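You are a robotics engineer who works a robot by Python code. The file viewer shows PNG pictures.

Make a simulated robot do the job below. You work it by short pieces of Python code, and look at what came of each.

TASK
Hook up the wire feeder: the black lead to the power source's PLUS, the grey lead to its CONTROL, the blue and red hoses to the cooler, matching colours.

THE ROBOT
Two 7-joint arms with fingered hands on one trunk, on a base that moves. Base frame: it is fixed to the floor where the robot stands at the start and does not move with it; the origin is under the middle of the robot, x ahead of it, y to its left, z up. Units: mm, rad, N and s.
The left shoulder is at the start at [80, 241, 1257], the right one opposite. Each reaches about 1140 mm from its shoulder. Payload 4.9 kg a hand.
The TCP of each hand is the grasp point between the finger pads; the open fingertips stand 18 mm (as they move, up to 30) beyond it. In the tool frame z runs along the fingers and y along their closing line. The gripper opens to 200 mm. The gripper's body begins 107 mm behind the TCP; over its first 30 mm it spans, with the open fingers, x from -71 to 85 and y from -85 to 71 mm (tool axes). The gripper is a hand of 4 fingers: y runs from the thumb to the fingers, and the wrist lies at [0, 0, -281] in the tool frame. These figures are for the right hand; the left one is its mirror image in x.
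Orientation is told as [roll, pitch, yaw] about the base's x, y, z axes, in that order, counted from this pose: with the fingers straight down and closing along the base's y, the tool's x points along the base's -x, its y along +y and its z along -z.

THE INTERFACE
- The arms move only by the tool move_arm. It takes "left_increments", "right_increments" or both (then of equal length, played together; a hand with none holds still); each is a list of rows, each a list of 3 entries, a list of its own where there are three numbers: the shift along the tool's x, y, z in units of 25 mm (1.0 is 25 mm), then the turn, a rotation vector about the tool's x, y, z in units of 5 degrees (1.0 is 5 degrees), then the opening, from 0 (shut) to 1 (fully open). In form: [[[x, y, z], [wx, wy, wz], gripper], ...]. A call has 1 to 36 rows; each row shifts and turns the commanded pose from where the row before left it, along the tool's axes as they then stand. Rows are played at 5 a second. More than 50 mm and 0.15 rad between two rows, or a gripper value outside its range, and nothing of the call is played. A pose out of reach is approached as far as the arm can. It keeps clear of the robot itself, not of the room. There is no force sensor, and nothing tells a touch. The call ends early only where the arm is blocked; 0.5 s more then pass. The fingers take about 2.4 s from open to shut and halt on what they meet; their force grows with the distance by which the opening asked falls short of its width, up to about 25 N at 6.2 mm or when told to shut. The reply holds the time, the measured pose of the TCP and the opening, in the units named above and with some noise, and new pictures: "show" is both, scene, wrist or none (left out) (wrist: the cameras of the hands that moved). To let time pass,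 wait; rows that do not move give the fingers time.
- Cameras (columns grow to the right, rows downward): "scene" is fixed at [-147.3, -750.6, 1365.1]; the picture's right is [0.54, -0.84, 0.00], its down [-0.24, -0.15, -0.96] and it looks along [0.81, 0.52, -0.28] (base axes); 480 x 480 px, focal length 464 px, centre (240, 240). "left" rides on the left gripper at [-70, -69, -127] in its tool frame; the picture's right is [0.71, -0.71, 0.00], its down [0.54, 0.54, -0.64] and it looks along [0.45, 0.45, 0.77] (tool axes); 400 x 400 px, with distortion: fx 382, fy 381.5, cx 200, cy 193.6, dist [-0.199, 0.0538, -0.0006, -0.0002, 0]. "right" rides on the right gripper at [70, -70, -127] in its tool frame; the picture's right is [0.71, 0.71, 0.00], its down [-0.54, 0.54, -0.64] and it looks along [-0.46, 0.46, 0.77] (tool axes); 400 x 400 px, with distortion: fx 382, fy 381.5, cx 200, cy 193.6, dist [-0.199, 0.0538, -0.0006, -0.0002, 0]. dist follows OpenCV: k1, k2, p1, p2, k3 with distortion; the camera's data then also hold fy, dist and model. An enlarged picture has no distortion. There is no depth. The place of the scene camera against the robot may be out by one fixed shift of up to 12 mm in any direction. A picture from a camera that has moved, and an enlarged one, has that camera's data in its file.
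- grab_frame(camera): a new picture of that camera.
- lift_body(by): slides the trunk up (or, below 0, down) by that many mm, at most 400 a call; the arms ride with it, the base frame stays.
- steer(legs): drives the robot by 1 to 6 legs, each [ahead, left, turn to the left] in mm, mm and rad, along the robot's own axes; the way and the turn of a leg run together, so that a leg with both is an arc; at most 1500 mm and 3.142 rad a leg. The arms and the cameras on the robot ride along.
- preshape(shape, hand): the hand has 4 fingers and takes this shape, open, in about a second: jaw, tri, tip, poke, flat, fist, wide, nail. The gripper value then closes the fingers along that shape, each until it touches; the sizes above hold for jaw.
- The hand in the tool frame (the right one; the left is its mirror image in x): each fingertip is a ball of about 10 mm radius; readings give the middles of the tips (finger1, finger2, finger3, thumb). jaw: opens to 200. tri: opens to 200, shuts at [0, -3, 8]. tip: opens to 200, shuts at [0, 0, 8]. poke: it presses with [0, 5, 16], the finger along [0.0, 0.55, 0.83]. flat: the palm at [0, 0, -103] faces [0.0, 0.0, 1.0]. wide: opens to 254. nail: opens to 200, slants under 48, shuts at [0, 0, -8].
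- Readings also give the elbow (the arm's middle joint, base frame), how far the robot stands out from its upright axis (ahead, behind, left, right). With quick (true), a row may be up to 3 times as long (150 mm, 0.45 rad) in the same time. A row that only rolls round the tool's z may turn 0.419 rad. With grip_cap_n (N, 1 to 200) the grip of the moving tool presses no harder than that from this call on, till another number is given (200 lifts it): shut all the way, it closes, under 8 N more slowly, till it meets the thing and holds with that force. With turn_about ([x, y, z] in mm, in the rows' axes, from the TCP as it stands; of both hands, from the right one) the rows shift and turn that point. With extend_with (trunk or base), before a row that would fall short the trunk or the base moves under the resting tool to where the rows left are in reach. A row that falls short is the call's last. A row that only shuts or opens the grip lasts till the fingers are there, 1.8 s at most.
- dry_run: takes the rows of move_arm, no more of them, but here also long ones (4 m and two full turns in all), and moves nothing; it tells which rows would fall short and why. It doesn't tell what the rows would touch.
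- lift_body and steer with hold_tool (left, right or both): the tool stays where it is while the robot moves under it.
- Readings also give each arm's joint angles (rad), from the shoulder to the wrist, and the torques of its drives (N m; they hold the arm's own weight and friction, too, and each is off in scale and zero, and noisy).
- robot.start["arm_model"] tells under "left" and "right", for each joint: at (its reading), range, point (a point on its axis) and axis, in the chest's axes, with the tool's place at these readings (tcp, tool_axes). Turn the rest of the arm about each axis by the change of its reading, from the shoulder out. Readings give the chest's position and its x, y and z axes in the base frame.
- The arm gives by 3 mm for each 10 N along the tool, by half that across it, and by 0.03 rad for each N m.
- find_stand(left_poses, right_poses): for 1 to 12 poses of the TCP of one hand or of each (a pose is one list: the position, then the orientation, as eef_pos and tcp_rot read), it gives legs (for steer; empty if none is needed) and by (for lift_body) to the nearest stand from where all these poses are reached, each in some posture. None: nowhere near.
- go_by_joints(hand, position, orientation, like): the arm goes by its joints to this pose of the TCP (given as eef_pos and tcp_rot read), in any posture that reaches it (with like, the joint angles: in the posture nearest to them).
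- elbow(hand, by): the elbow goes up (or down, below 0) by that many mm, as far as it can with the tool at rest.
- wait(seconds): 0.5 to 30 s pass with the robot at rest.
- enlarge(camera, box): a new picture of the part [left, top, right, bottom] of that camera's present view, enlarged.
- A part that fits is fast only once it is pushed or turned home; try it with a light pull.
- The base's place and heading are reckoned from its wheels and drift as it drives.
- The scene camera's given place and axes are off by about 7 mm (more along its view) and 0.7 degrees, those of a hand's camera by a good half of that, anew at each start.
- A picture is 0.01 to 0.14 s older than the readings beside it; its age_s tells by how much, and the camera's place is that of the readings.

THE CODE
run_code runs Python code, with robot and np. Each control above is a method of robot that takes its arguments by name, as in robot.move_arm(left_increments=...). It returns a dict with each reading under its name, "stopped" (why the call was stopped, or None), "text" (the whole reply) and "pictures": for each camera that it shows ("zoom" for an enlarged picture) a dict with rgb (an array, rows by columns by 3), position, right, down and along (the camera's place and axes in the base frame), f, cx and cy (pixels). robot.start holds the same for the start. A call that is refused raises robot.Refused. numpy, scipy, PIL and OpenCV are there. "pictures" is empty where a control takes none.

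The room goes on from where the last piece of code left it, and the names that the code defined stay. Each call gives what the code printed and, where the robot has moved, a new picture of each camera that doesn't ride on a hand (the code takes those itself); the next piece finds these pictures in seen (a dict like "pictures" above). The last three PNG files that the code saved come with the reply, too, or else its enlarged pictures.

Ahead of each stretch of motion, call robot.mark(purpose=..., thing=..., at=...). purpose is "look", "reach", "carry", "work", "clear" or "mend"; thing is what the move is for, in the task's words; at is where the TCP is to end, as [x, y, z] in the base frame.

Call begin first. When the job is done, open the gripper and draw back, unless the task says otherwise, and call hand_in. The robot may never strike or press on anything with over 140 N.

Request:
begin()

```text
The code runs in /workdir/runs/start0.
time_s: 0.0
left_eef_pos: [668.9, 110.2, 1278.2]
left_tcp_rot: [0.001, 0.003, 0.0]
left_grip_width: 199.8
left_shape: jaw
left_fingertips: [[-109.7, -0.1, 8.1], [-0.8, 110.1, 8.5], [110.4, -0.2, 7.8], [0.4, -110.0, 8.1]]
left_joint angles: [0.607, 1.993, -1.319, 1.559, -1.141, 1.803, -0.513]
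left_joint torques: [3.34, 37.74, 19.25, -6.34, 0.47, 0.12, 0.19]
left_elbow: [432.7, 437.8, 1447.1]
right_eef_pos: [348.7, -672.7, 1256.7]
right_tcp_rot: [-0.001, 0.002, -0.002]
right_grip_width: 199.8
right_shape: jaw
right_fingertips: [[109.5, -0.7, 8.3], [0.1, 109.1, 8.3], [-109.8, -0.2, 7.6], [0.6, -110.0, 8.5]]
right_joint angles: [0.044, 1.951, 1.21, 1.868, 1.096, 1.78, -0.463]
right_joint torques: [1.16, 34.42, -10.17, -6.06, 0.37, -0.49, -0.28]
right_elbow: [487.8, -298.0, 1436.2]
trunk travel left (down, up): [-275.0, 565.0]
robot x, y, heading: [3.1, -2.4, -0.0]
stands out: [790.0, 300.0, 514.0, 794.0]
chest position: [4.8, -0.8, 1256.6]
chest axes: [[1.0, 0.0, -0.0047], [0.0, 1.0, 0.0008], [0.0047, -0.0008, 1.0]]
at 0 s; pictures: scene
```

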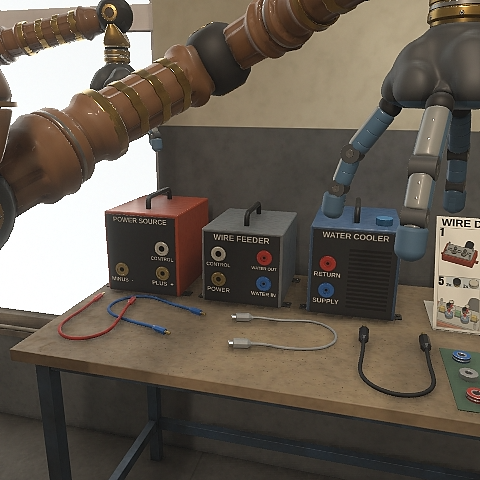

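```python
from PIL import Image
import cv2
print(robot.start.keys())
for k,v in robot.start.items():
    if k not in('pictures',): print(k, v)
def save(p,name):
    Image.fromarray(np.asarray(p['rgb']).astype('uint8')).save(name)
def info(p): return {k:v for k,v in p.items() if k!='rgb'}
r=robot.enlarge(camera='scene',box=[90,180,250,340]); z1=r['pictures']['zoom']; print(info(z1), z1['rgb'].shape)
r=robot.enlarge(camera='scene',box=[200,190,360,350]); z2=r['pictures']['zoom']
r=robot.enlarge(camera='scene',box=[320,250,480,410]); z3=r['pictures']['zoom']
save(z1,'a.png');save(z2,'b.png');save(z3,'c.png')
```

```text
dict_keys(['stopped', 'text', 'time_s', 'left_eef_pos', 'left_tcp_rot', 'left_grip_width', 'left_shape', 'left_fingertips', 'left_joint angles', 'left_joint torques', 'left_elbow', 'right_eef_pos', 'right_tcp_rot', 'right_grip_width', 'right_shape', 'right_fingertips', 'right_joint angles', 'right_joint torques', 'right_elbow', 'trunk travel left (down, up)', 'robot x, y, heading', 'stands out', 'chest position', 'chest axes', 'pictures', 'arm_model'])
stopped None
text time_s: 0.0
left_eef_pos: [668.9, 110.2, 1278.2]
left_tcp_rot: [0.001, 0.003, 0.0]
left_grip_width: 199.8
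left_shape: jaw
left_fingertips: [[-109.7, -0.1, 8.1], [-0.8, 110.1, 8.5], [110.4, -0.2, 7.8], [0.4, -110.0, 8.1]]
left_joint angles: [0.607, 1.993, -1.319, 1.559, -1.141, 1.803, -0.513]
left_joint torques: [3.34, 37.74, 19.25, -6.34, 0.47, 0.12, 0.19]
left_elbow: [432.7, 437.8, 1447.1]
right_eef_pos: [348.7, -672.7, 1256.7]
right_tcp_rot: [-0.001, 0.002, -0.002]
right_grip_width: 199.8
right_shape: jaw
right_fingertips: [[109.5, -0.7, 8.3], [0.1, 109.1, 8.3], [-109.8, -0.2, 7.6], [0.6, -110.0, 8.5]]
right_joint angles: [0.044, 1.951, 1.21, 1.868, 1.096, 1.78, -0.463]
right_joint torques: [1.16, 34.42, -10.17, -6.06, 0.37, -0.49, -0.28]
right_elbow: [487.8, -298.0, 1436.2]
trunk travel left (down, up): [-275.0, 565.0]
robot x, y, heading: [3.1, -2.4, -0.0]
stands out: [790.0, 300.0, 514.0, 794.0]
chest position: [4.8, -0.8, 1256.6]
chest axes: [[1.0, 0.0, -0.0047], [0.0, 1.0, 0.0008], [0.0047, -0.0008, 1.0]]
time_s 0.0
left_eef_pos [668.9, 110.2, 1278.2]
left_tcp_rot [0.001, 0.003, 0.0]
left_grip_width 199.8
left_shape jaw
left_fingertips [[-109.7, -0.1, 8.1], [-0.8, 110.1, 8.5], [110.4, -0.2, 7.8], [0.4, -110.0, 8.1]]
left_joint angles [0.607, 1.993, -1.319, 1.559, -1.141, 1.803, -0.513]
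left_joint torques [3.34, 37.74, 19.25, -6.34, 0.47, 0.12, 0.19]
left_elbow [432.7, 437.8, 1447.1]
right_eef_pos [348.7, -672.7, 1256.7]
right_tcp_rot [-0.001, 0.002, -0.002]
right_grip_width 199.8
right_shape jaw
right_fingertips [[109.5, -0.7, 8.3], [0.1, 109.1, 8.3], [-109.8, -0.2, 7.6], [0.6, -110.0, 8.5]]
right_joint angles [0.044, 1.951, 1.21, 1.868, 1.096, 1.78, -0.463]
right_joint torques [1.16, 34.42, -10.17, -6.06, 0.37, -0.49, -0.28]
right_elbow [487.8, -298.0, 1436.2]
trunk travel left (down, up) [-275.0, 565.0]
robot x, y, heading [3.1, -2.4, -0.0]
stands out [790.0, 300.0, 514.0, 794.0]
chest position [4.8, -0.8, 1256.6]
chest axes [[1.0, 0.0, -0.0047], [0.0, 1.0, 0.0008], [0.0047, -0.0008, 1.0]]
arm_model {'left': {'at': [0.6065, 1.99317, -1.31947, 1.5591, -1.14214, 1.8031, -0.51295], 'range': [[-1.8675, 1.8675], [-1.15192, 2.16421], [-2.56563, 2.56563], [0.03491, 2.56563], [-2.86234, 2.86234], [-2.00713, 2.00713], [-3.00197, 3.00197]], 'point': [[73.6, 242.0, 110.6], [74.1, 241.9, 0.3], [174.4, 311.7, 55.7], [427.8, 439.3, 194.5], [521.4, 349.2, 242.5], [655.0, 111.3, 308.3], [655.5, 111.3, 238.3]], 'axis': [[-0.0047, 0.0008, 1.0], [0.57, -0.8216, 0.0033], [-0.7475, -0.5202, -0.413], [0.4722, 0.0213, -0.8813], [-0.476, 0.8476, -0.2346], [0.8711, 0.4911, 0.0069], [-0.0082, 0.0006, 1.0]], 'slides': [False, False, False, False, False, False, False], 'tcp': [657.3, 111.2, 27.6], 'tool_axes': [[-1.0, -0.0003, -0.0082], [-0.0003, 1.0, -0.0006], [0.0082, -0.0006, -1.0]]}, 'right': {'at': [0.04416, 1.95058, 1.20864, 1.86785, 1.09537, 1.77989, -0.46164], 'range': [[-1.8675, 1.8675], [-1.15192, 2.16421], [-2.56563, 2.56563], [0.03491, 2.56563], [-2.86234, 2.86234], [-2.00713, 2.00713], [-3.00197, 3.00197]], 'point': [[73.6, -239.9, 111.0], [74.1, -239.9, 0.7], [198.4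, -245.4, 51.0], [481.1, -296.6, 182.0], [457.8, -425.1, 227.9], [335.0, -670.9, 285.4], [335.6, -670.9, 215.4]], 'axis': [[0.0047, -0.0008, -1.0], [-0.0441, -0.999, 0.0006], [0.9261, -0.0407, 0.3751], [0.3348, -0.3699, -0.8667], [-0.4375, -0.8756, 0.2047], [0.8953, -0.4455, 0.0078], [0.0083, -0.0009, -1.0]], 'slides': [False, False, False, False, False, False, False], 'tcp': [337.4, -671.1, 4.7], 'tool_axes': [[-1.0, 0.0, -0.0083], [0.0, 1.0, -0.0009], [0.0083, -0.0009, -1.0]]}}
{'position': array([-147.3, -750.6, 1365.1]), 'right': array([ 0.5375, -0.8433,  0.    ]), 'down': array([-0.2401, -0.1531, -0.9586]), 'along': array([ 0.8084,  0.5152, -0.2848]), 'f': 1392.0, 'cx': 450.0, 'cy': 180.0, 'age_s': 0.069} (480, 480, 3)
at 0 s; pictures: a.png, b.png, c.png
```

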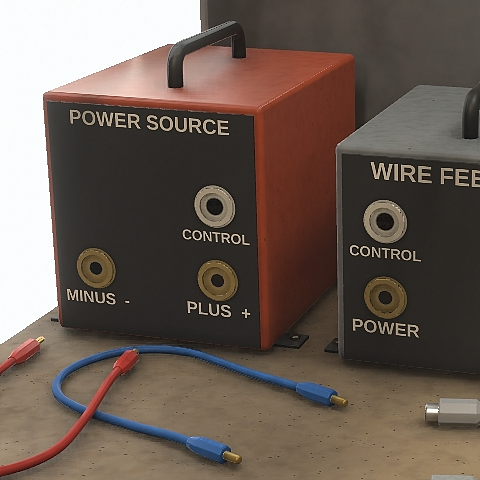

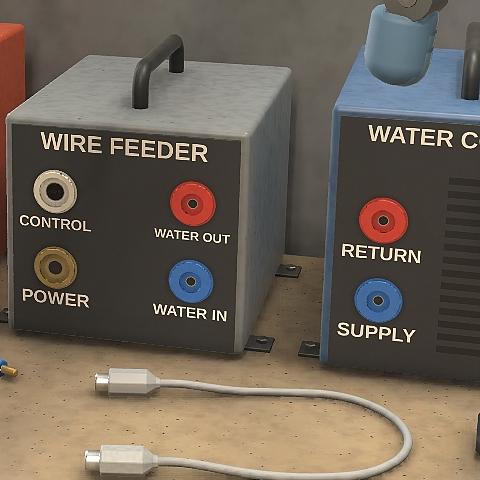

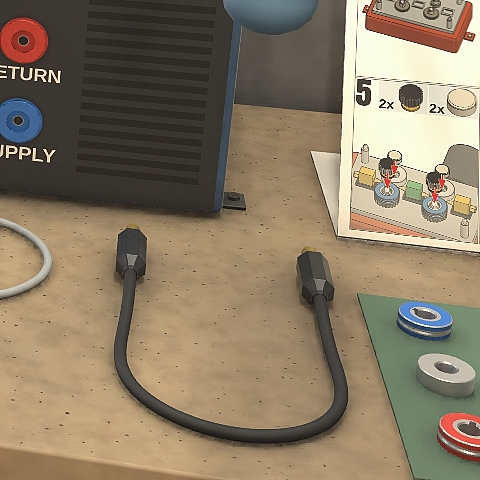

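```python
r=robot.grab_frame(camera='left'); L0=r['pictures']['left']; print(info(L0))
r=robot.grab_frame(camera='right'); R0=r['pictures']['right']; print(info(R0))
S0=robot.start['pictures']['scene']; print(info(S0))
r=robot.enlarge(camera='scene',box=[40,260,210,430]); z4=r['pictures']['zoom']
def up(p,name,s=2):
    im=Image.fromarray(np.asarray(p['rgb']).astype('uint8')); im.resize((im.width*s,im.height*s),Image.LANCZOS).save(name)
up(L0,'a.png');up(R0,'b.png');up(z4,'c.png')
```

```text
{'position': array([ 738. ,   39.9, 1404.4]), 'right': array([-7.060e-01, -7.082e-01, -2.000e-04]), 'down': array([-0.5415,  0.5395,  0.6448]), 'along': array([-0.4566,  0.4553, -0.7643]), 'f': 382.0, 'cx': 200.0, 'cy': 193.6, 'fy': 381.5, 'dist': array([-0.199 ,  0.0538, -0.0006, -0.0002,  0.    ]), 'model': 'radial', 'age_s': 0.103}
{'position': array([ 280.4, -742.7, 1385.1]), 'right': array([-7.068e-01,  7.074e-01,  6.000e-04]), 'down': array([0.542, 0.541, 0.643]), 'along': array([ 0.4546,  0.4548, -0.7658]), 'f': 382.0, 'cx': 200.0, 'cy': 193.6, 'fy': 381.5, 'dist': array([-0.199 ,  0.0538, -0.0006, -0.0002,  0.    ]), 'model': 'radial', 'age_s': 0.094}
{'position': array([-147.3, -750.6, 1365.1]), 'right': array([ 0.5375, -0.8433,  0.    ]), 'down': array([-0.2401, -0.1531, -0.9586]), 'along': array([ 0.8084,  0.5152, -0.2848]), 'f': 464.0, 'cx': 240.0, 'cy': 240.0, 'age_s': 0.069}
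at 0 s; pictures: a.png, b.png, c.png
```

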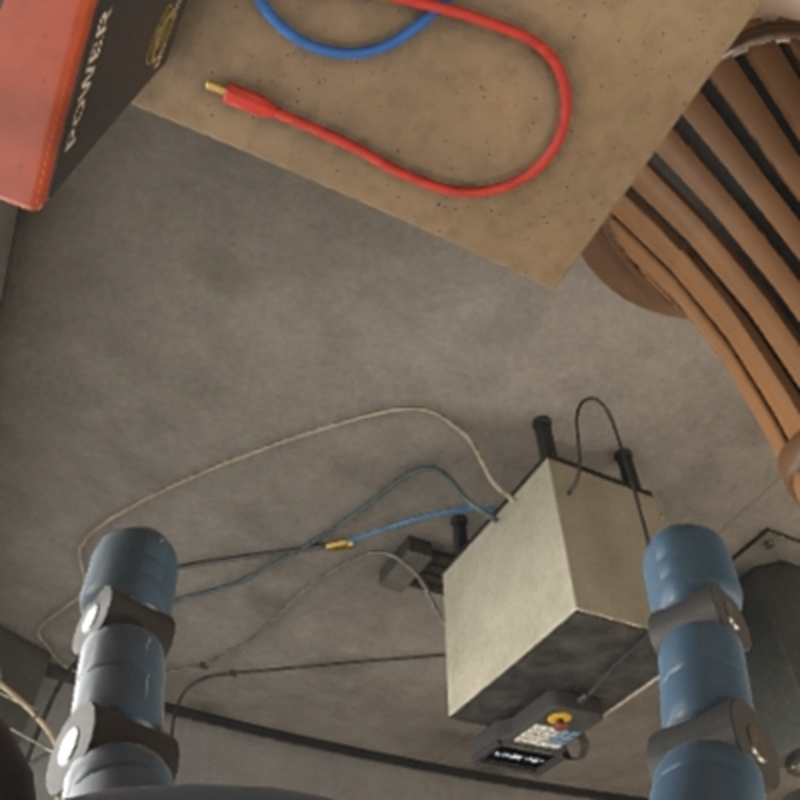

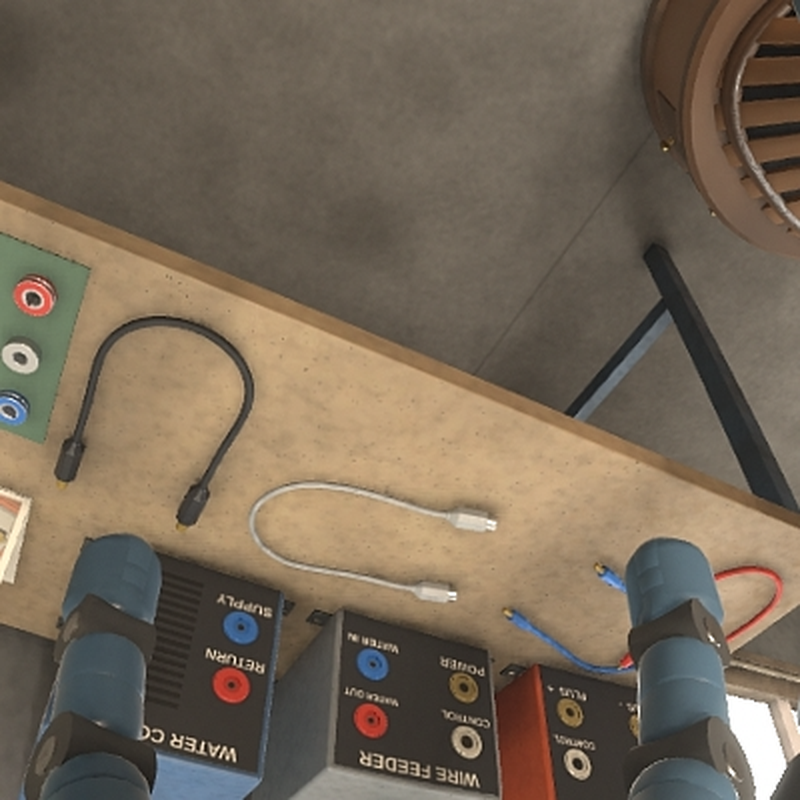

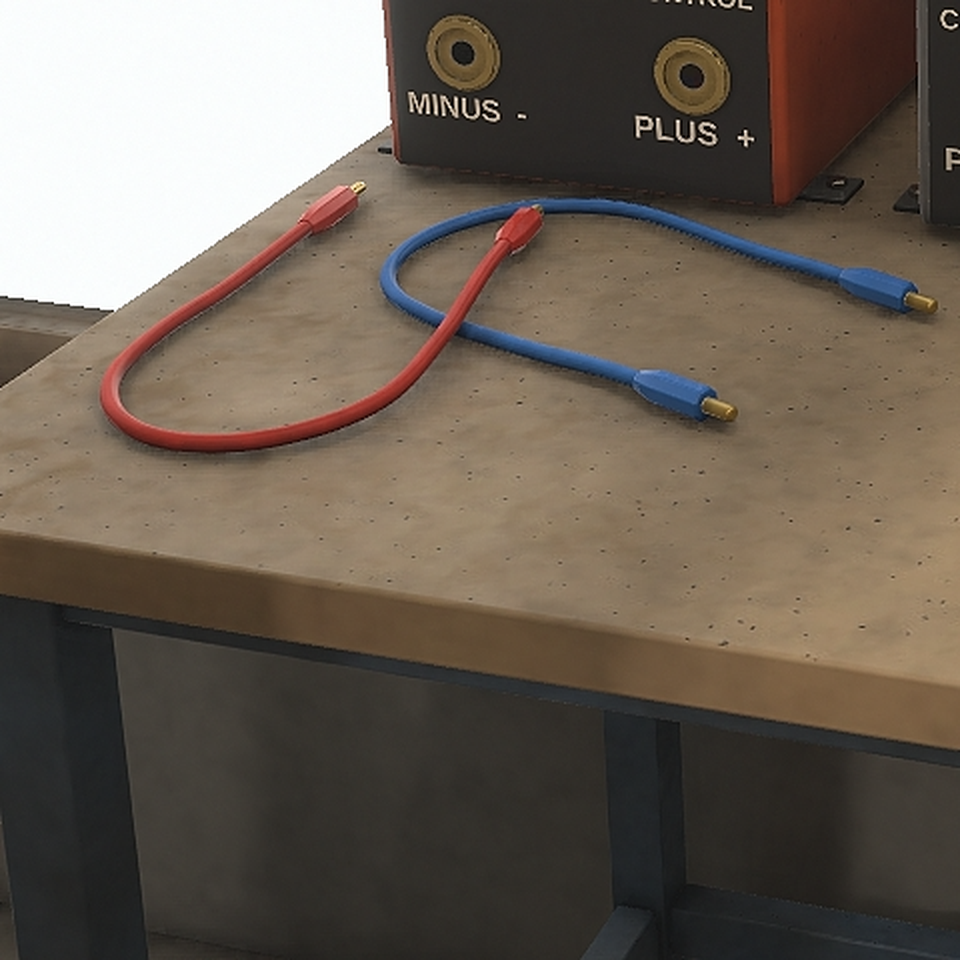

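```python
def zoom(cam,box):
    r=robot.enlarge(camera=cam,box=[int(b) for b in box]); return r['pictures']['zoom']
Z={}
Z['r1']=zoom('right',[90,280,210,400])
Z['r2']=zoom('right',[205,280,325,400])
Z['r3']=zoom('right',[10,150,130,270])
for k,n in zip(['r1','r2','r3'],'abc'):
    print(info(Z[k]),Z[k]['rgb'].shape); up(Z[k],n+'.png')
```

```text
{'position': array([ 280.4, -742.7, 1385.1]), 'right': array([-7.068e-01,  7.074e-01,  6.000e-04]), 'down': array([0.542, 0.541, 0.643]), 'along': array([ 0.4546,  0.4548, -0.7658]), 'f': 1116.9, 'cx': 358.6, 'cy': -255.7, 'age_s': 0.094} (400, 400, 3)
{'position': array([ 280.4, -742.7, 1385.1]), 'right': array([-7.068e-01,  7.074e-01,  6.000e-04]), 'down': array([0.542, 0.541, 0.643]), 'along': array([ 0.4546,  0.4548, -0.7658]), 'f': 1106.1, 'cx': -4.9, 'cy': -253.3, 'age_s': 0.094} (400, 400, 3)
{'position': array([ 280.4, -742.7, 1385.1]), 'right': array([-7.068e-01,  7.074e-01,  6.000e-04]), 'down': array([0.542, 0.541, 0.643]), 'along': array([ 0.4546,  0.4548, -0.7658]), 'f': 1163.3, 'cx': 614.6, 'cy': 146.0, 'age_s': 0.094} (400, 400, 3)
at 0 s; pictures: a.png, b.png, c.png
```

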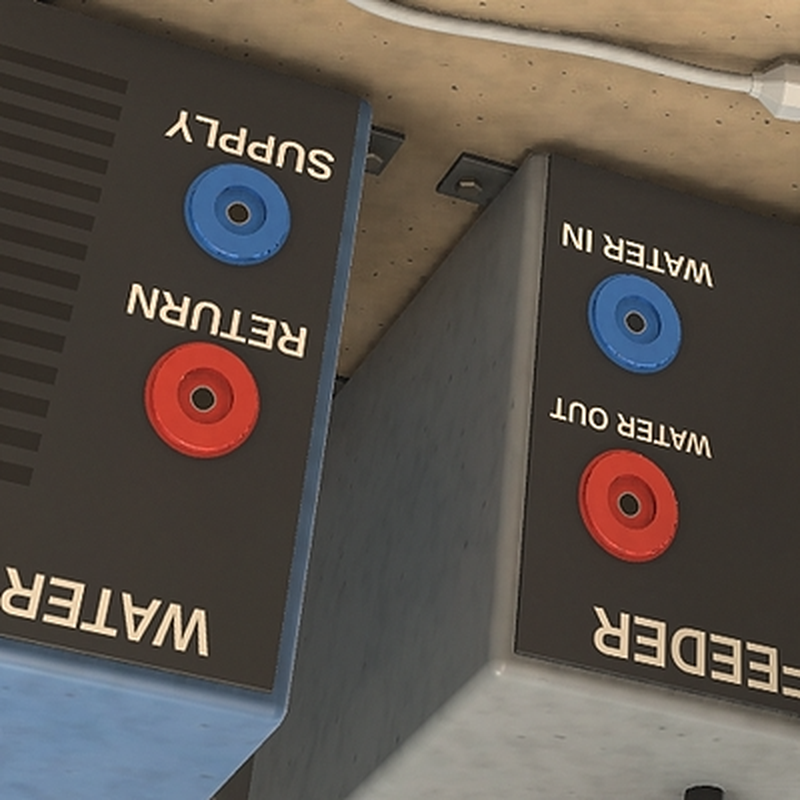

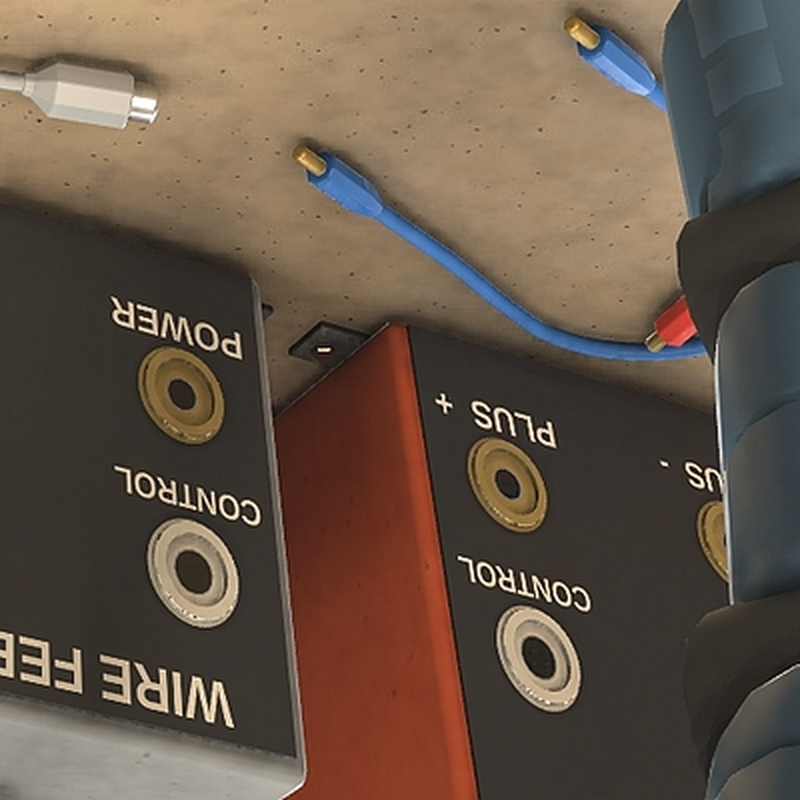

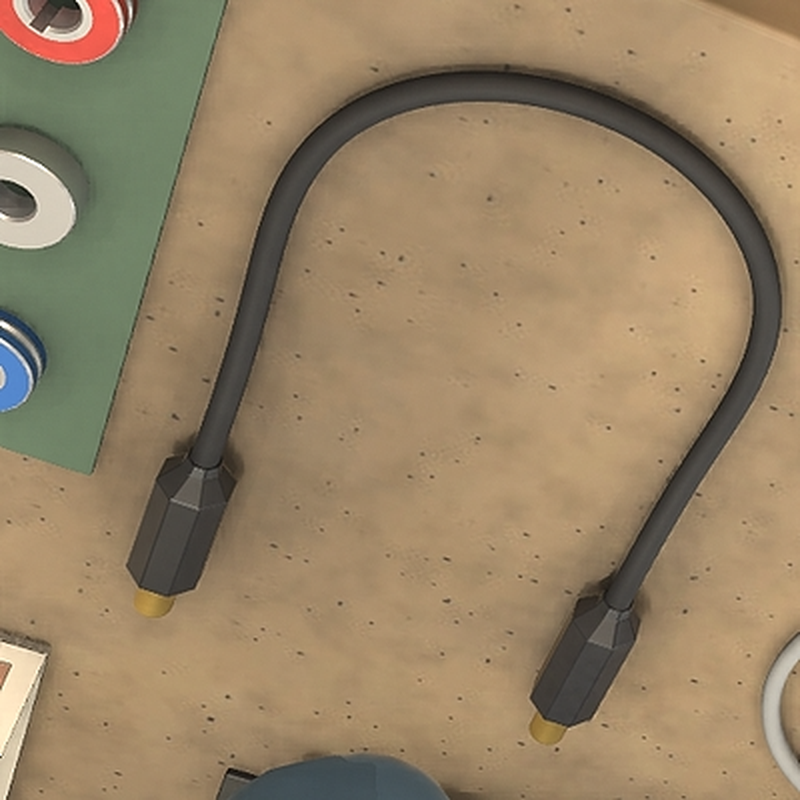

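```python
from scipy.spatial.transform import Rotation as Rot
from scipy.optimize import least_squares
np.set_printoptions(precision=1,suppress=True,linewidth=160)
def ray(p,u,v,s=1):
    u=(u+0.5)/s-0.5 if s!=1 else u; v=(v+0.5)/s-0.5 if s!=1 else v
    fy=p.get('fy',p['f'])
    x=(u-p['cx'])/p['f']; y=(v-p['cy'])/fy
    if 'dist' in p and p['dist'] is not None and np.any(p['dist']):
        q=cv2.undistortPointsIter(np.array([[[x,y]]],float),np.eye(3),np.array(p['dist'],float),None,None,(3,100,1e-10))[0,0]; x,y=q
    d=np.array(p['along'])+x*np.array(p['right'])+y*np.array(p['down'])
    return np.array(p['position'],float), d/np.linalg.norm(d)
def proj(p,X):
    d=np.array(X,float)-p['position']; z=d@p['along']; x=d@p['right']/z; y=d@p['down']/z
    if 'dist' in p and p['dist'] is not None:
        k1,k2,p1,p2,k3=p['dist']; r2=x*x+y*y; k=1+k1*r2+k2*r2*r2+k3*r2**3
        x,y=x*k+2*p1*x*y+p2*(r2+2*x*x), y*k+p1*(r2+2*y*y)+2*p2*x*y
    return np.array([p['cx']+p['f']*x,p['cy']+p.get('fy',p['f'])*y])
def tri(*rays):
    A=np.zeros((3,3));b=np.zeros(3)
    for o,d in rays:
        M=np.eye(3)-np.outer(d,d);A+=M;b+=M@o
    X=np.linalg.solve(A,b)
    return X,[float(np.linalg.norm(np.cross(X-o,d))) for o,d in rays]
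def onz(r,z):
    o,d=r; return o+d*(z-o[2])/d[2]
obs={
'PS_CTRL':(ray(z1,214,206),ray(Z['r2'],538,658,2)),
'PLUS':(ray(z1,217,281),ray(Z['r2'],508,484,2)),
'WF_CTRL':(ray(z2,55,191),ray(Z['r2'],194,572,2)),
'POWER':(ray(z2,55,267),ray(Z['r2'],182,394,2)),
'WOUT':(ray(z2,192,204),ray(Z['r1'],629,504,2)),
'WIN':(ray(z2,190,281),ray(Z['r1'],635,322,2)),
'RETURN':(ray(z2,383,220),ray(Z['r1'],203,398,2)),
'SUPPLY':(ray(z2,378,300),ray(Z['r1'],238,213,2)),
'blue1tip':(ray(z4,935,305,2),ray(Z['r2'],300,153,2)),
'blue2tip':(ray(z4,735,412,2),ray(Z['r2'],572,24,2)),
'red2tip':(ray(z4,541,208,2),ray(Z['r2'],652,345,2)),
'grey1tip':(ray(z2,96,383),ray(Z['r2'],157,110,2)),
'blackLtip':(ray(z3,133,226),ray(Z['r3'],545,735,2)),
'blackRtip':(ray(z3,309,249),ray(Z['r3'],152,606,2)),
'blackLback':(ray(z3,130,273),ray(Z['r3'],619,603,2)),
'blackRback':(ray(z3,321,298),ray(Z['r3'],206,462,2)),
'matcorner':(ray(z3,358,294),ray(Z['r3'],92,473,2)),
'WFbolt':(ray(z2,262,341),ray(Z['r1'],468,187,2)),
'PSbolt':(ray(z1,296,338),ray(Z['r2'],323,348,2)),
'red1tip':(ray(z4,364,186,2),ray(L0,206,86,2)),
'tablecorner':(ray(S0,10,350),ray(L0,555,287,2)),
}
P={}
for k,v in obs.items():
    P[k],e=tri(*v); print(k,P[k],np.round(e,1))
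```

```text
PS_CTRL [842.1 162.8 952.6] [8.5 8.5]
PLUS [843.3 165.5 871.9] [8.7 8.7]
WF_CTRL [900.1  -4.3 949.5] [8. 8.]
POWER [902.7  -1.  868.3] [7.3 7.3]
WOUT [ 952.3 -127.1  942.7] [7.2 7.2]
WIN [ 953.3 -125.8  862. ] [6.3 6.3]
RETURN [1022.7 -293.1  934.8] [5.3 5.3]
SUPPLY [1021.4 -293.3  853.9] [4.7 4.7]
blue1tip [801.4 -27.1 801.7] [6.7 6.7]
blue2tip [653.9 -25.2 807.6] [6.2 6.2]
red2tip [780.1 220.1 805.3] [7.9 7.9]
grey1tip [824.7 -99.4 801. ] [8.3 8.3]
blackLtip [ 986.3 -422.6  790.7] [2.4 2.4]
blackRtip [1036.3 -565.8  784.5] [0.1 0.1]
blackLback [ 902.7 -447.1  789.9] [2.8 2.8]
blackRback [ 949.9 -591.7  786.8] [1.2 1.2]
matcorner [1002.  -613.5  771.5] [0. 0.]
WFbolt [1027.7 -168.3  780.2] [6.4 6.4]
PSbolt [907.2 117.8 796.8] [8.3 8.3]
red1tip [713.3 277.1 821.6] [0.8 0.8]
tablecorner [371.5 205.8 817.6] [1.8 1.8]
at 0 s; pictures: none, as the robot has not moved
```

```python
Z['s_hand']=zoom('scene',[300,20,480,270]) if False else zoom('scene',[240,20,480,260])
Z['r_sock']=zoom('right',[215,325,281,391])
Z['r_sock2']=zoom('right',[90,295,156,361])
up(Z['s_hand'],'a.png');up(Z['r_sock'],'b.png');up(Z['r_sock2'],'c.png')
```

```text
at 0 s; pictures: a.png, b.png, c.png
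```

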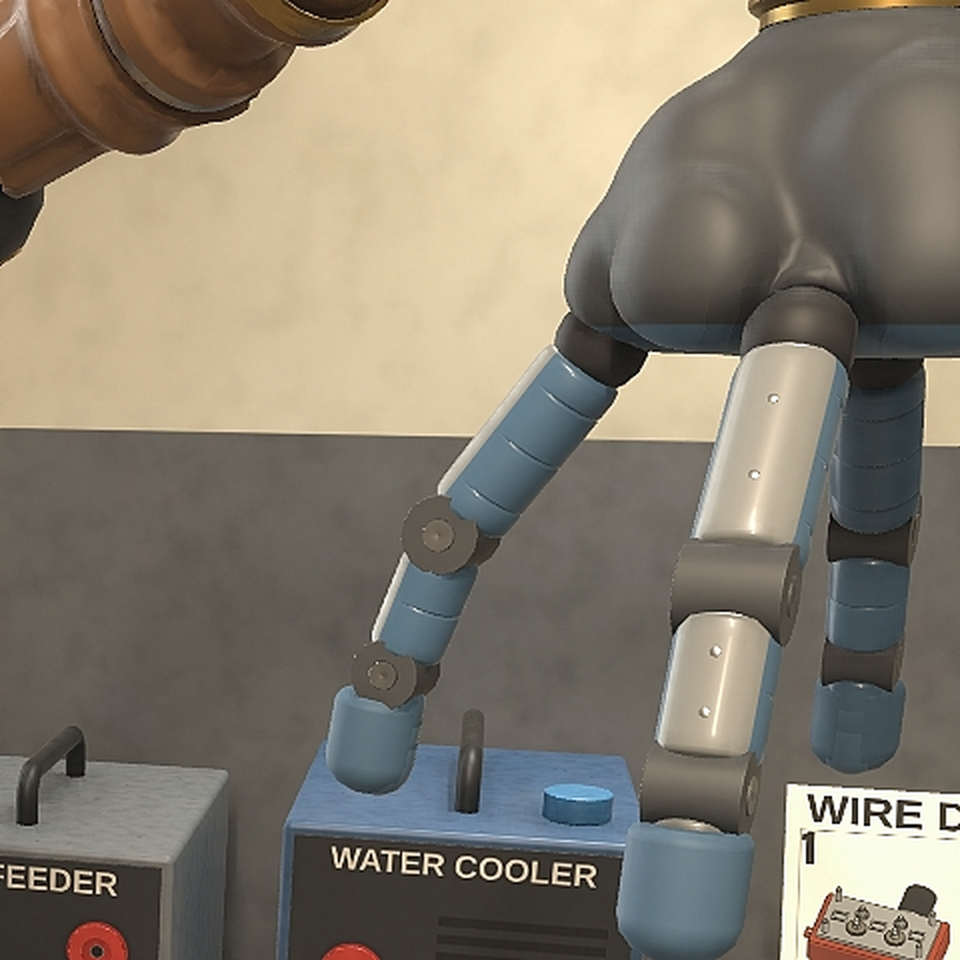

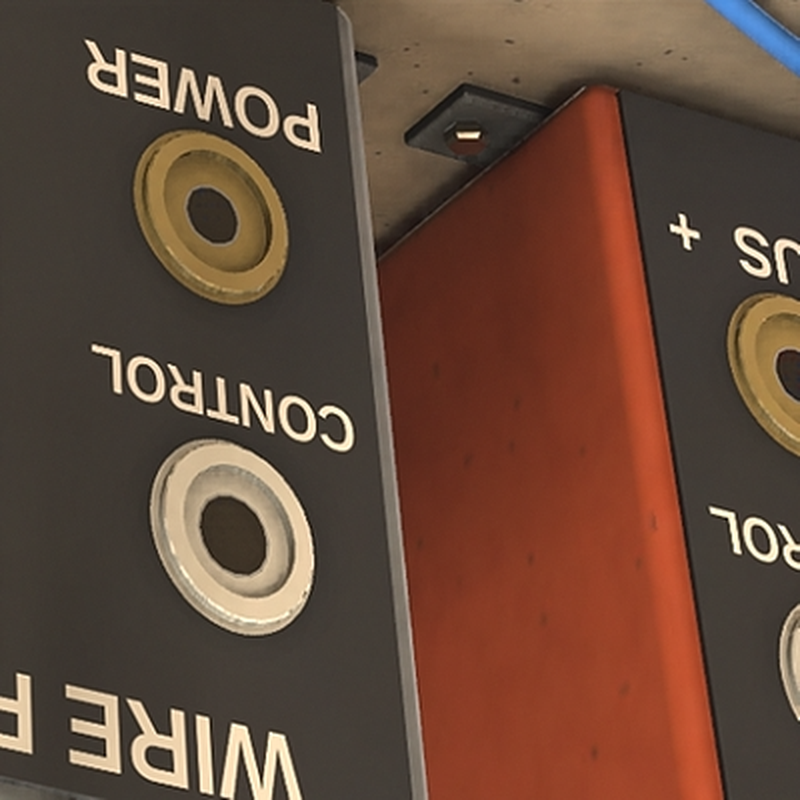

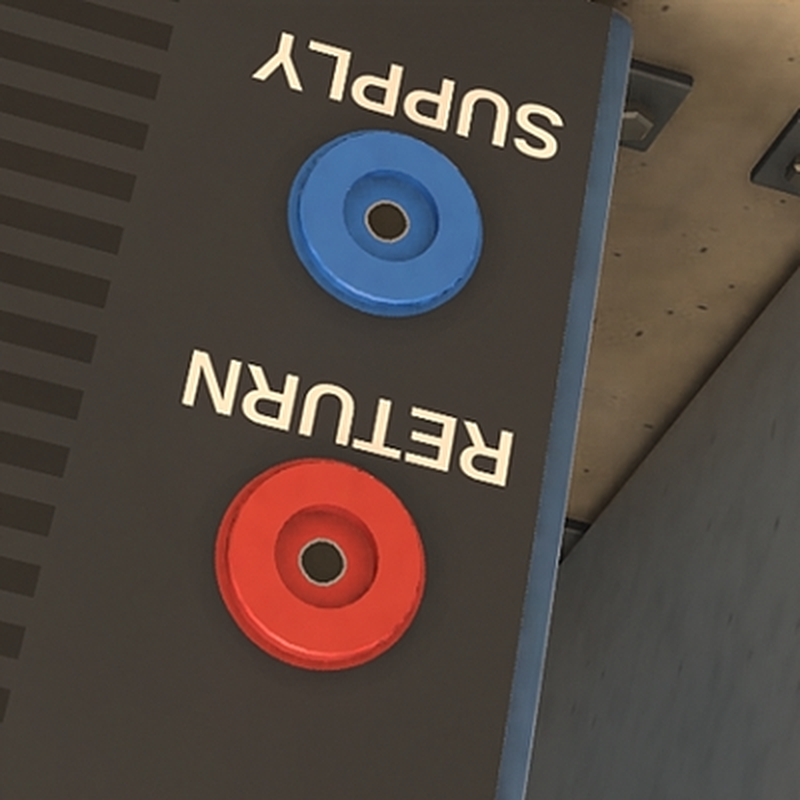

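```python
Z['s_grey']=zoom('scene',[215,295,285,365])
Z['s_black']=zoom('scene',[352,305,437,390])
Z['l_red']=zoom('left',[90,15,156,81])
up(Z['s_grey'],'a.png');up(Z['s_black'],'b.png');up(Z['l_red'],'c.png')
```

```text
at 0 s; pictures: a.png, b.png, c.png
```

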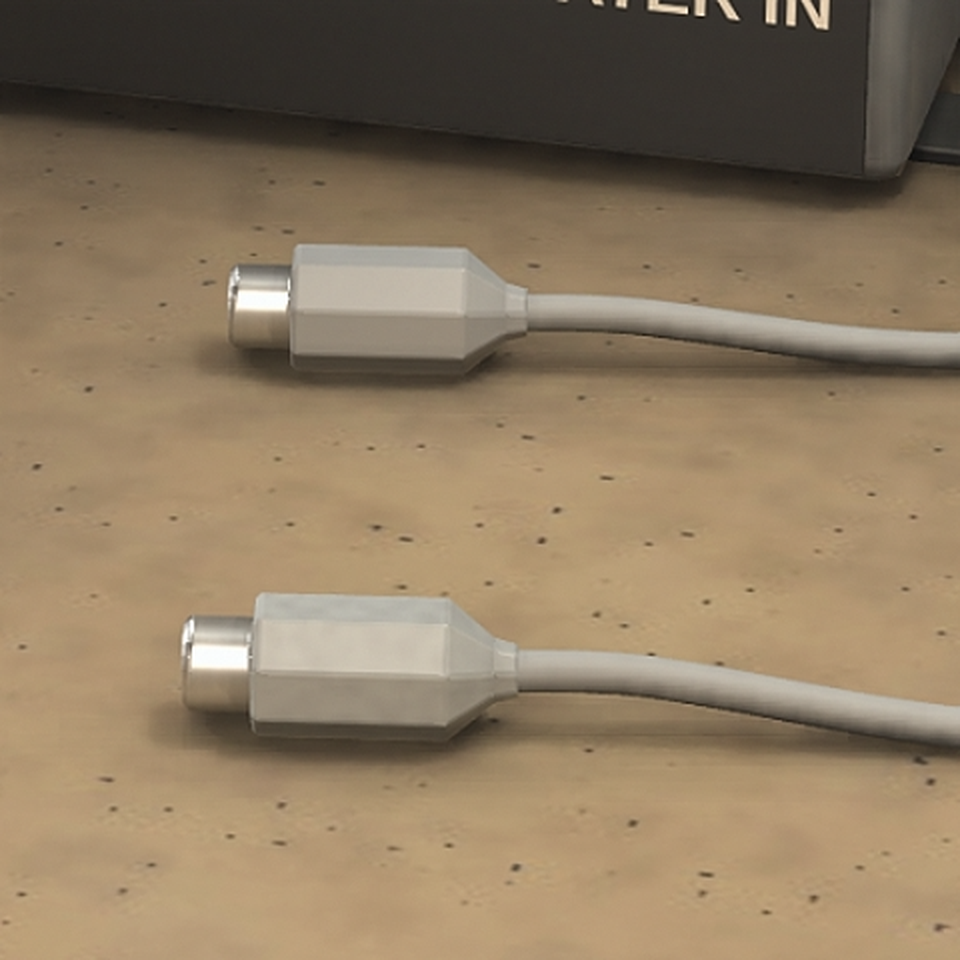

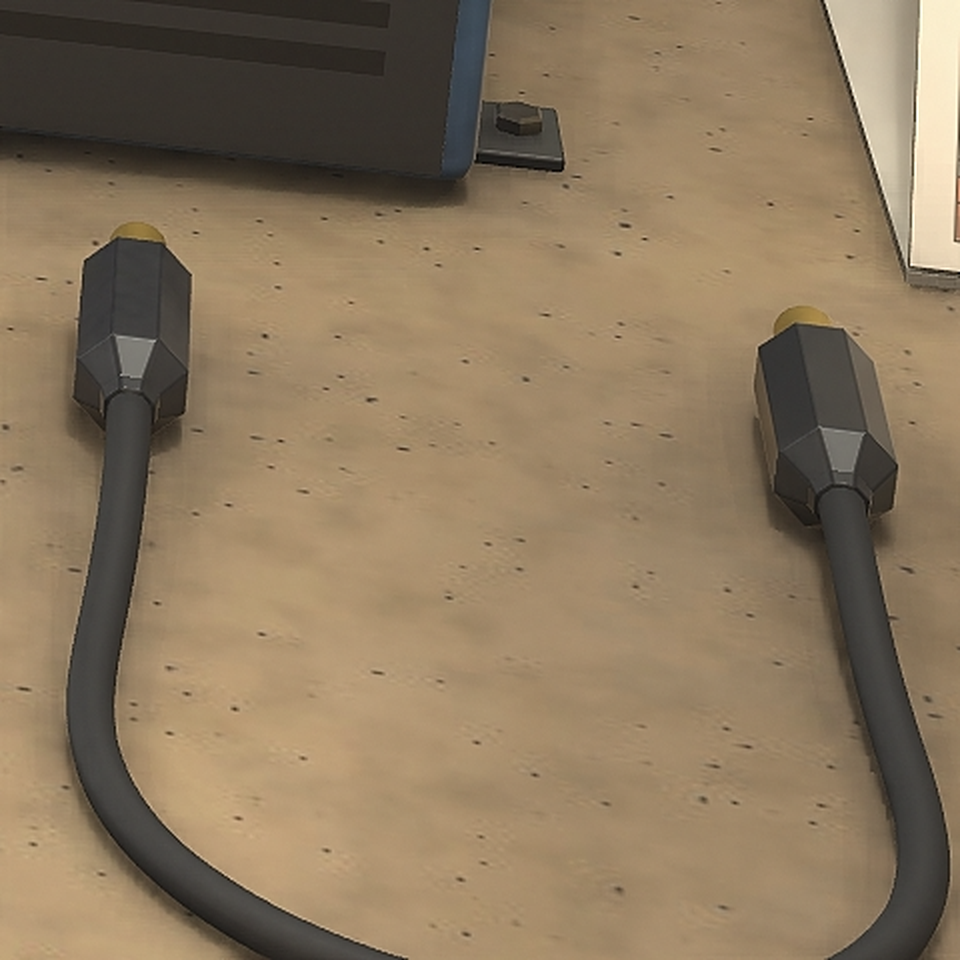

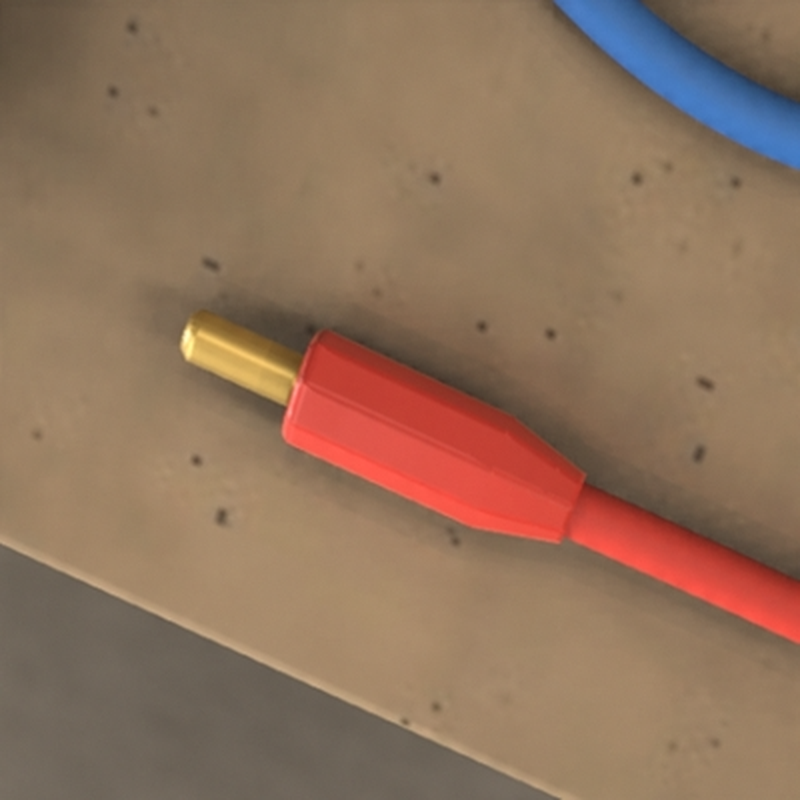

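```python
# tiles of the standing cameras
tilesS=[zoom('scene',[x,y,x+120,y+120]) for x in (30,140,250,360) for y in (190,300)]
tilesR=[zoom('right',[x,y,x+100,y+100]) for x in (0,100,200,300) for y in (110,205,300)]
tilesL=[zoom('left',[x,y,x+100,y+100]) for x in (20,110,200,290) for y in (0,60)]
def corr(p,c):
    # c: shift(3) and rotvec(3) in base axes
    q=dict(p); R=Rot.from_rotvec(c[3:]).as_matrix()
    q['position']=np.array(p['position'])+c[:3]
    for k in('right','down','along'): q[k]=R@np.array(p[k])
    return q
def corr_ray(r,c):
    return r[0]+c[:3],Rot.from_rotvec(c[3:]).apply(r[1])
camof=lambda r: 0 if r[0][0]<0 else (1 if r[0][1]<-500 else 2)
names=list(obs)
hts={'blue1tip':8.5,'blue2tip':8.5,'grey1tip':13,'blackLtip':14,'blackRtip':14,'blackLback':14,'blackRback':14,'matcorner':1.5,'red1tip':8.5,'tablecorner':0}
def res(x):
    C=x[:18].reshape(3,6); zt,zl,zu=x[18:21]; X=x[21:].reshape(-1,3); out=[]
    for k,Xi in zip(names,X):
        for r in obs[k]:
            o,d=corr_ray(r,C[camof(r)]); out+=list(np.cross(Xi-o,d)/(2.5 if k=='tablecorner' else 1.0))
        if k in hts: out.append((Xi[2]-zt-hts[k])/1.5)
        if k in('PLUS','POWER','WIN','SUPPLY'): out.append((Xi[2]-zl)/1)
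        if k in('PS_CTRL','WF_CTRL','WOUT','RETURN'): out.append((Xi[2]-zu)/1)
    out+=list(C[0,:3]/8)+list(C[0,3:]/0.009)
    for i in(1,2): out+=list(C[i,:3]/3)+list(C[i,3:]/0.006)
    return np.array(out)
x0=np.r_[np.zeros(18),780,860,940,np.concatenate([P[k] for k in names])]
s=least_squares(res,x0,x_scale='jac'); C=s.x[:18].reshape(3,6); print(C[:,:3],np.degrees(C[:,3:]),s.x[18:21],s.cost)
P2=dict(zip(names,s.x[21:].reshape(-1,3)))
for k in names: print(k,P2[k],np.round(tri(*[corr_ray(r,C[camof(r)]) for r in obs[k]])[1],1))
```

```text
[[ 1.8 -2.5  6.2]
 [-1.1  0.9 -1.6]
 [ 0.8 -0.5  0.7]] [[-0.  -0.5  0.1]
 [-0.3  0.1  0.3]
 [-0.1  0.  -0.2]] [827.4 900.7 976. ] 10.780630334581716
PS_CTRL [804.3 118.8 976. ] [0.3 0.3]
PLUS [803.4 118.5 900.7] [0.2 0.2]
WF_CTRL [855.5 -44.3 976.2] [0.1 0.1]
POWER [855.8 -43.6 900.9] [0.3 0.3]
WOUT [ 895.  -167.9  975.8] [0.1 0.1]
WIN [ 895.7 -167.2  900.7] [0.4 0.4]
RETURN [ 947.  -329.8  975.9] [0.4 0.4]
SUPPLY [ 947.6 -329.4  900.7] [0.3 0.3]
blue1tip [762.9 -66.4 836.1] [0.1 0.1]
blue2tip [628.1 -59.2 836.4] [0.3 0.3]
red2tip [744.5 171.4 836.3] [0.3 0.3]
grey1tip [ 780.5 -139.   839.6] [1.9 1.9]
blackLtip [ 917.6 -448.   841.8] [0.5 0.5]
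blackRtip [ 956.4 -581.2  841.6] [0.7 0.7]
blackLback [ 841.3 -470.7  840.8] [0.1 0.1]
blackRback [ 881.4 -604.5  841.2] [0.7 0.7]
matcorner [ 927.  -624.7  828.8] [0.1 0.1]
WFbolt [ 959.4 -210.6  828.5] [0.4 0.4]
PSbolt [859.9  68.5 833. ] [0.3 0.3]
red1tip [715.  270.7 836.2] [0.4 0.4]
tablecorner [377.4 203.8 827.2] [2.1 2.1]
at 0 s; pictures: 042_zoom.png, 043_zoom.png, 044_zoom.png
```

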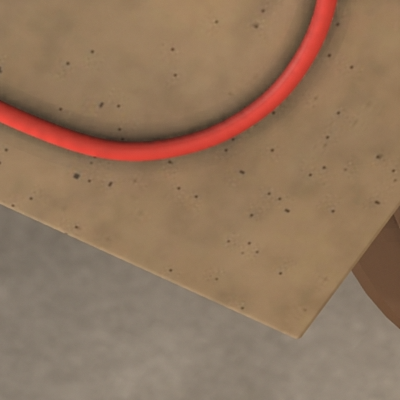

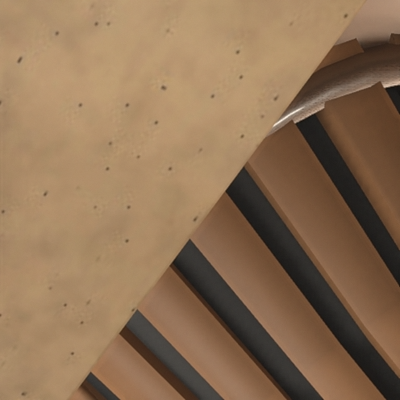

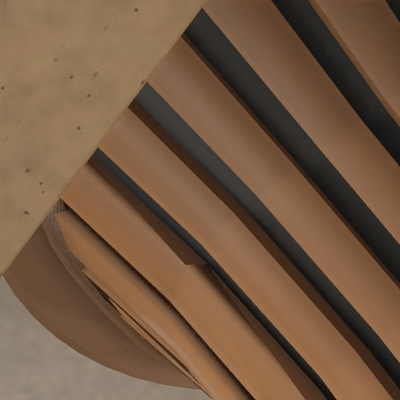

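```python
from PIL import ImageDraw
HD=np.radians(17.85); ZT=827.4
Nn=np.array([np.cos(HD),np.sin(HD),0]); Ss=np.array([np.sin(HD),-np.cos(HD),0]); O=np.array([855.7,-43.9,0])
def b2w(s,d,z): return O+s*Ss-d*Nn+np.array([0,0,z])
def w2b(X): X=np.array(X,float); return np.array([(X-O)@Ss,-(X-O)@Nn,X[2]])
def projN(p,X):
    d=X-np.array(p['position']); z=d@p['along']; x=d@p['right']/z; y=d@p['down']/z
    if 'dist' in p and p['dist'] is not None:
        k1,k2,p1,p2,k3=p['dist']; r2=x*x+y*y; k=1+k1*r2+k2*r2*r2
        bad=r2>1.0
        x,y=x*k+2*p1*x*y+p2*(r2+2*x*x), y*k+p1*(r2+2*y*y)+2*p2*x*y
        x=np.where(bad,99,x)
    return p['cx']+p['f']*x,p['cy']+p.get('fy',p['f'])*y,z
def ortho(pics,z,srange=(-420,700),drange=(-60,480),sc=1.2,grid=50):
    s=np.arange(srange[0],srange[1],1/sc); d=np.arange(drange[0],drange[1],1/sc)
    Sg,Dg=np.meshgrid(s,d); X=O+Sg[...,None]*Ss-Dg[...,None]*Nn+np.array([0,0,z])
    out=np.zeros(Sg.shape+(3,),np.uint8)
    for p in pics:
        u,v,zz=projN(p,X); h,w=p['rgb'].shape[:2]
        m=(u>=0.5)&(u<=w-0.5)&(v>=0.5)&(v<=h-0.5)&(zz>0)
        im=cv2.remap(np.asarray(p['rgb']).astype('uint8'),(u-0.5).astype('f4'),(v-0.5).astype('f4'),cv2.INTER_CUBIC)
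        out[m]=im[m]
    im=Image.fromarray(out); dr=ImageDraw.Draw(im,'RGBA')
    if grid:
        for a in range(int(np.ceil(srange[0]/grid)*grid),int(srange[1]),grid):
            x=(a-srange[0])*sc; dr.line([x,0,x,im.height],fill=(255,255,255,60)); dr.text((x+2,2),str(a),fill=(255,255,0))
        for a in range(int(np.ceil(drange[0]/grid)*grid),int(drange[1]),grid):
            y=(a-drange[0])*sc; dr.line([0,y,im.width,y],fill=(255,255,255,60)); dr.text((2,y+2),str(a),fill=(255,255,0))
    return im
ortho([corr(p,C[0]) for p in tilesS],ZT+8).save('a.png')
ortho([corr(p,C[1]) for p in tilesR]+[corr(p,C[2]) for p in tilesL],ZT+8).save('b.png')
for k in names: print(k,w2b(P2[k]))
print(w2b([0,0,0]),w2b(S0['position']))
```

```text
PS_CTRL [-170.7   -0.9  976. ]
PLUS [-170.6   -0.   900.7]
WF_CTRL [  0.3   0.3 976.2]
POWER [ -0.3  -0.2 900.9]
WOUT [130.1   0.6 975.8]
WIN [129.6  -0.2 900.7]
RETURN [300.1   0.7 975.9]
SUPPLY [299.9   0.  900.7]
blue1tip [ -7.   95.2 836.1]
blue2tip [-55.2 221.4 836.4]
red2tip [-239.    39.9  836.3]
grey1tip [ 67.5 100.8 839.6]
blackLtip [403.7  64.9 841.8]
blackRtip [542.3  68.9 841.6]
blackLback [401.8 144.6 840.8]
blackRback [541.5 147.4 841.2]
matcorner [574.7 110.2 828.8]
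WFbolt [190.5 -47.6 828.5]
PSbolt [-105.7  -38.5  833. ]
red1tip [-342.6   37.5  836.2]
tablecorner [-382.3  379.4  827.2]
[-304.1  801.1    0. ] [ 365.2 1171.3 1365.1]
at 0 s; pictures: a.png, b.png
```

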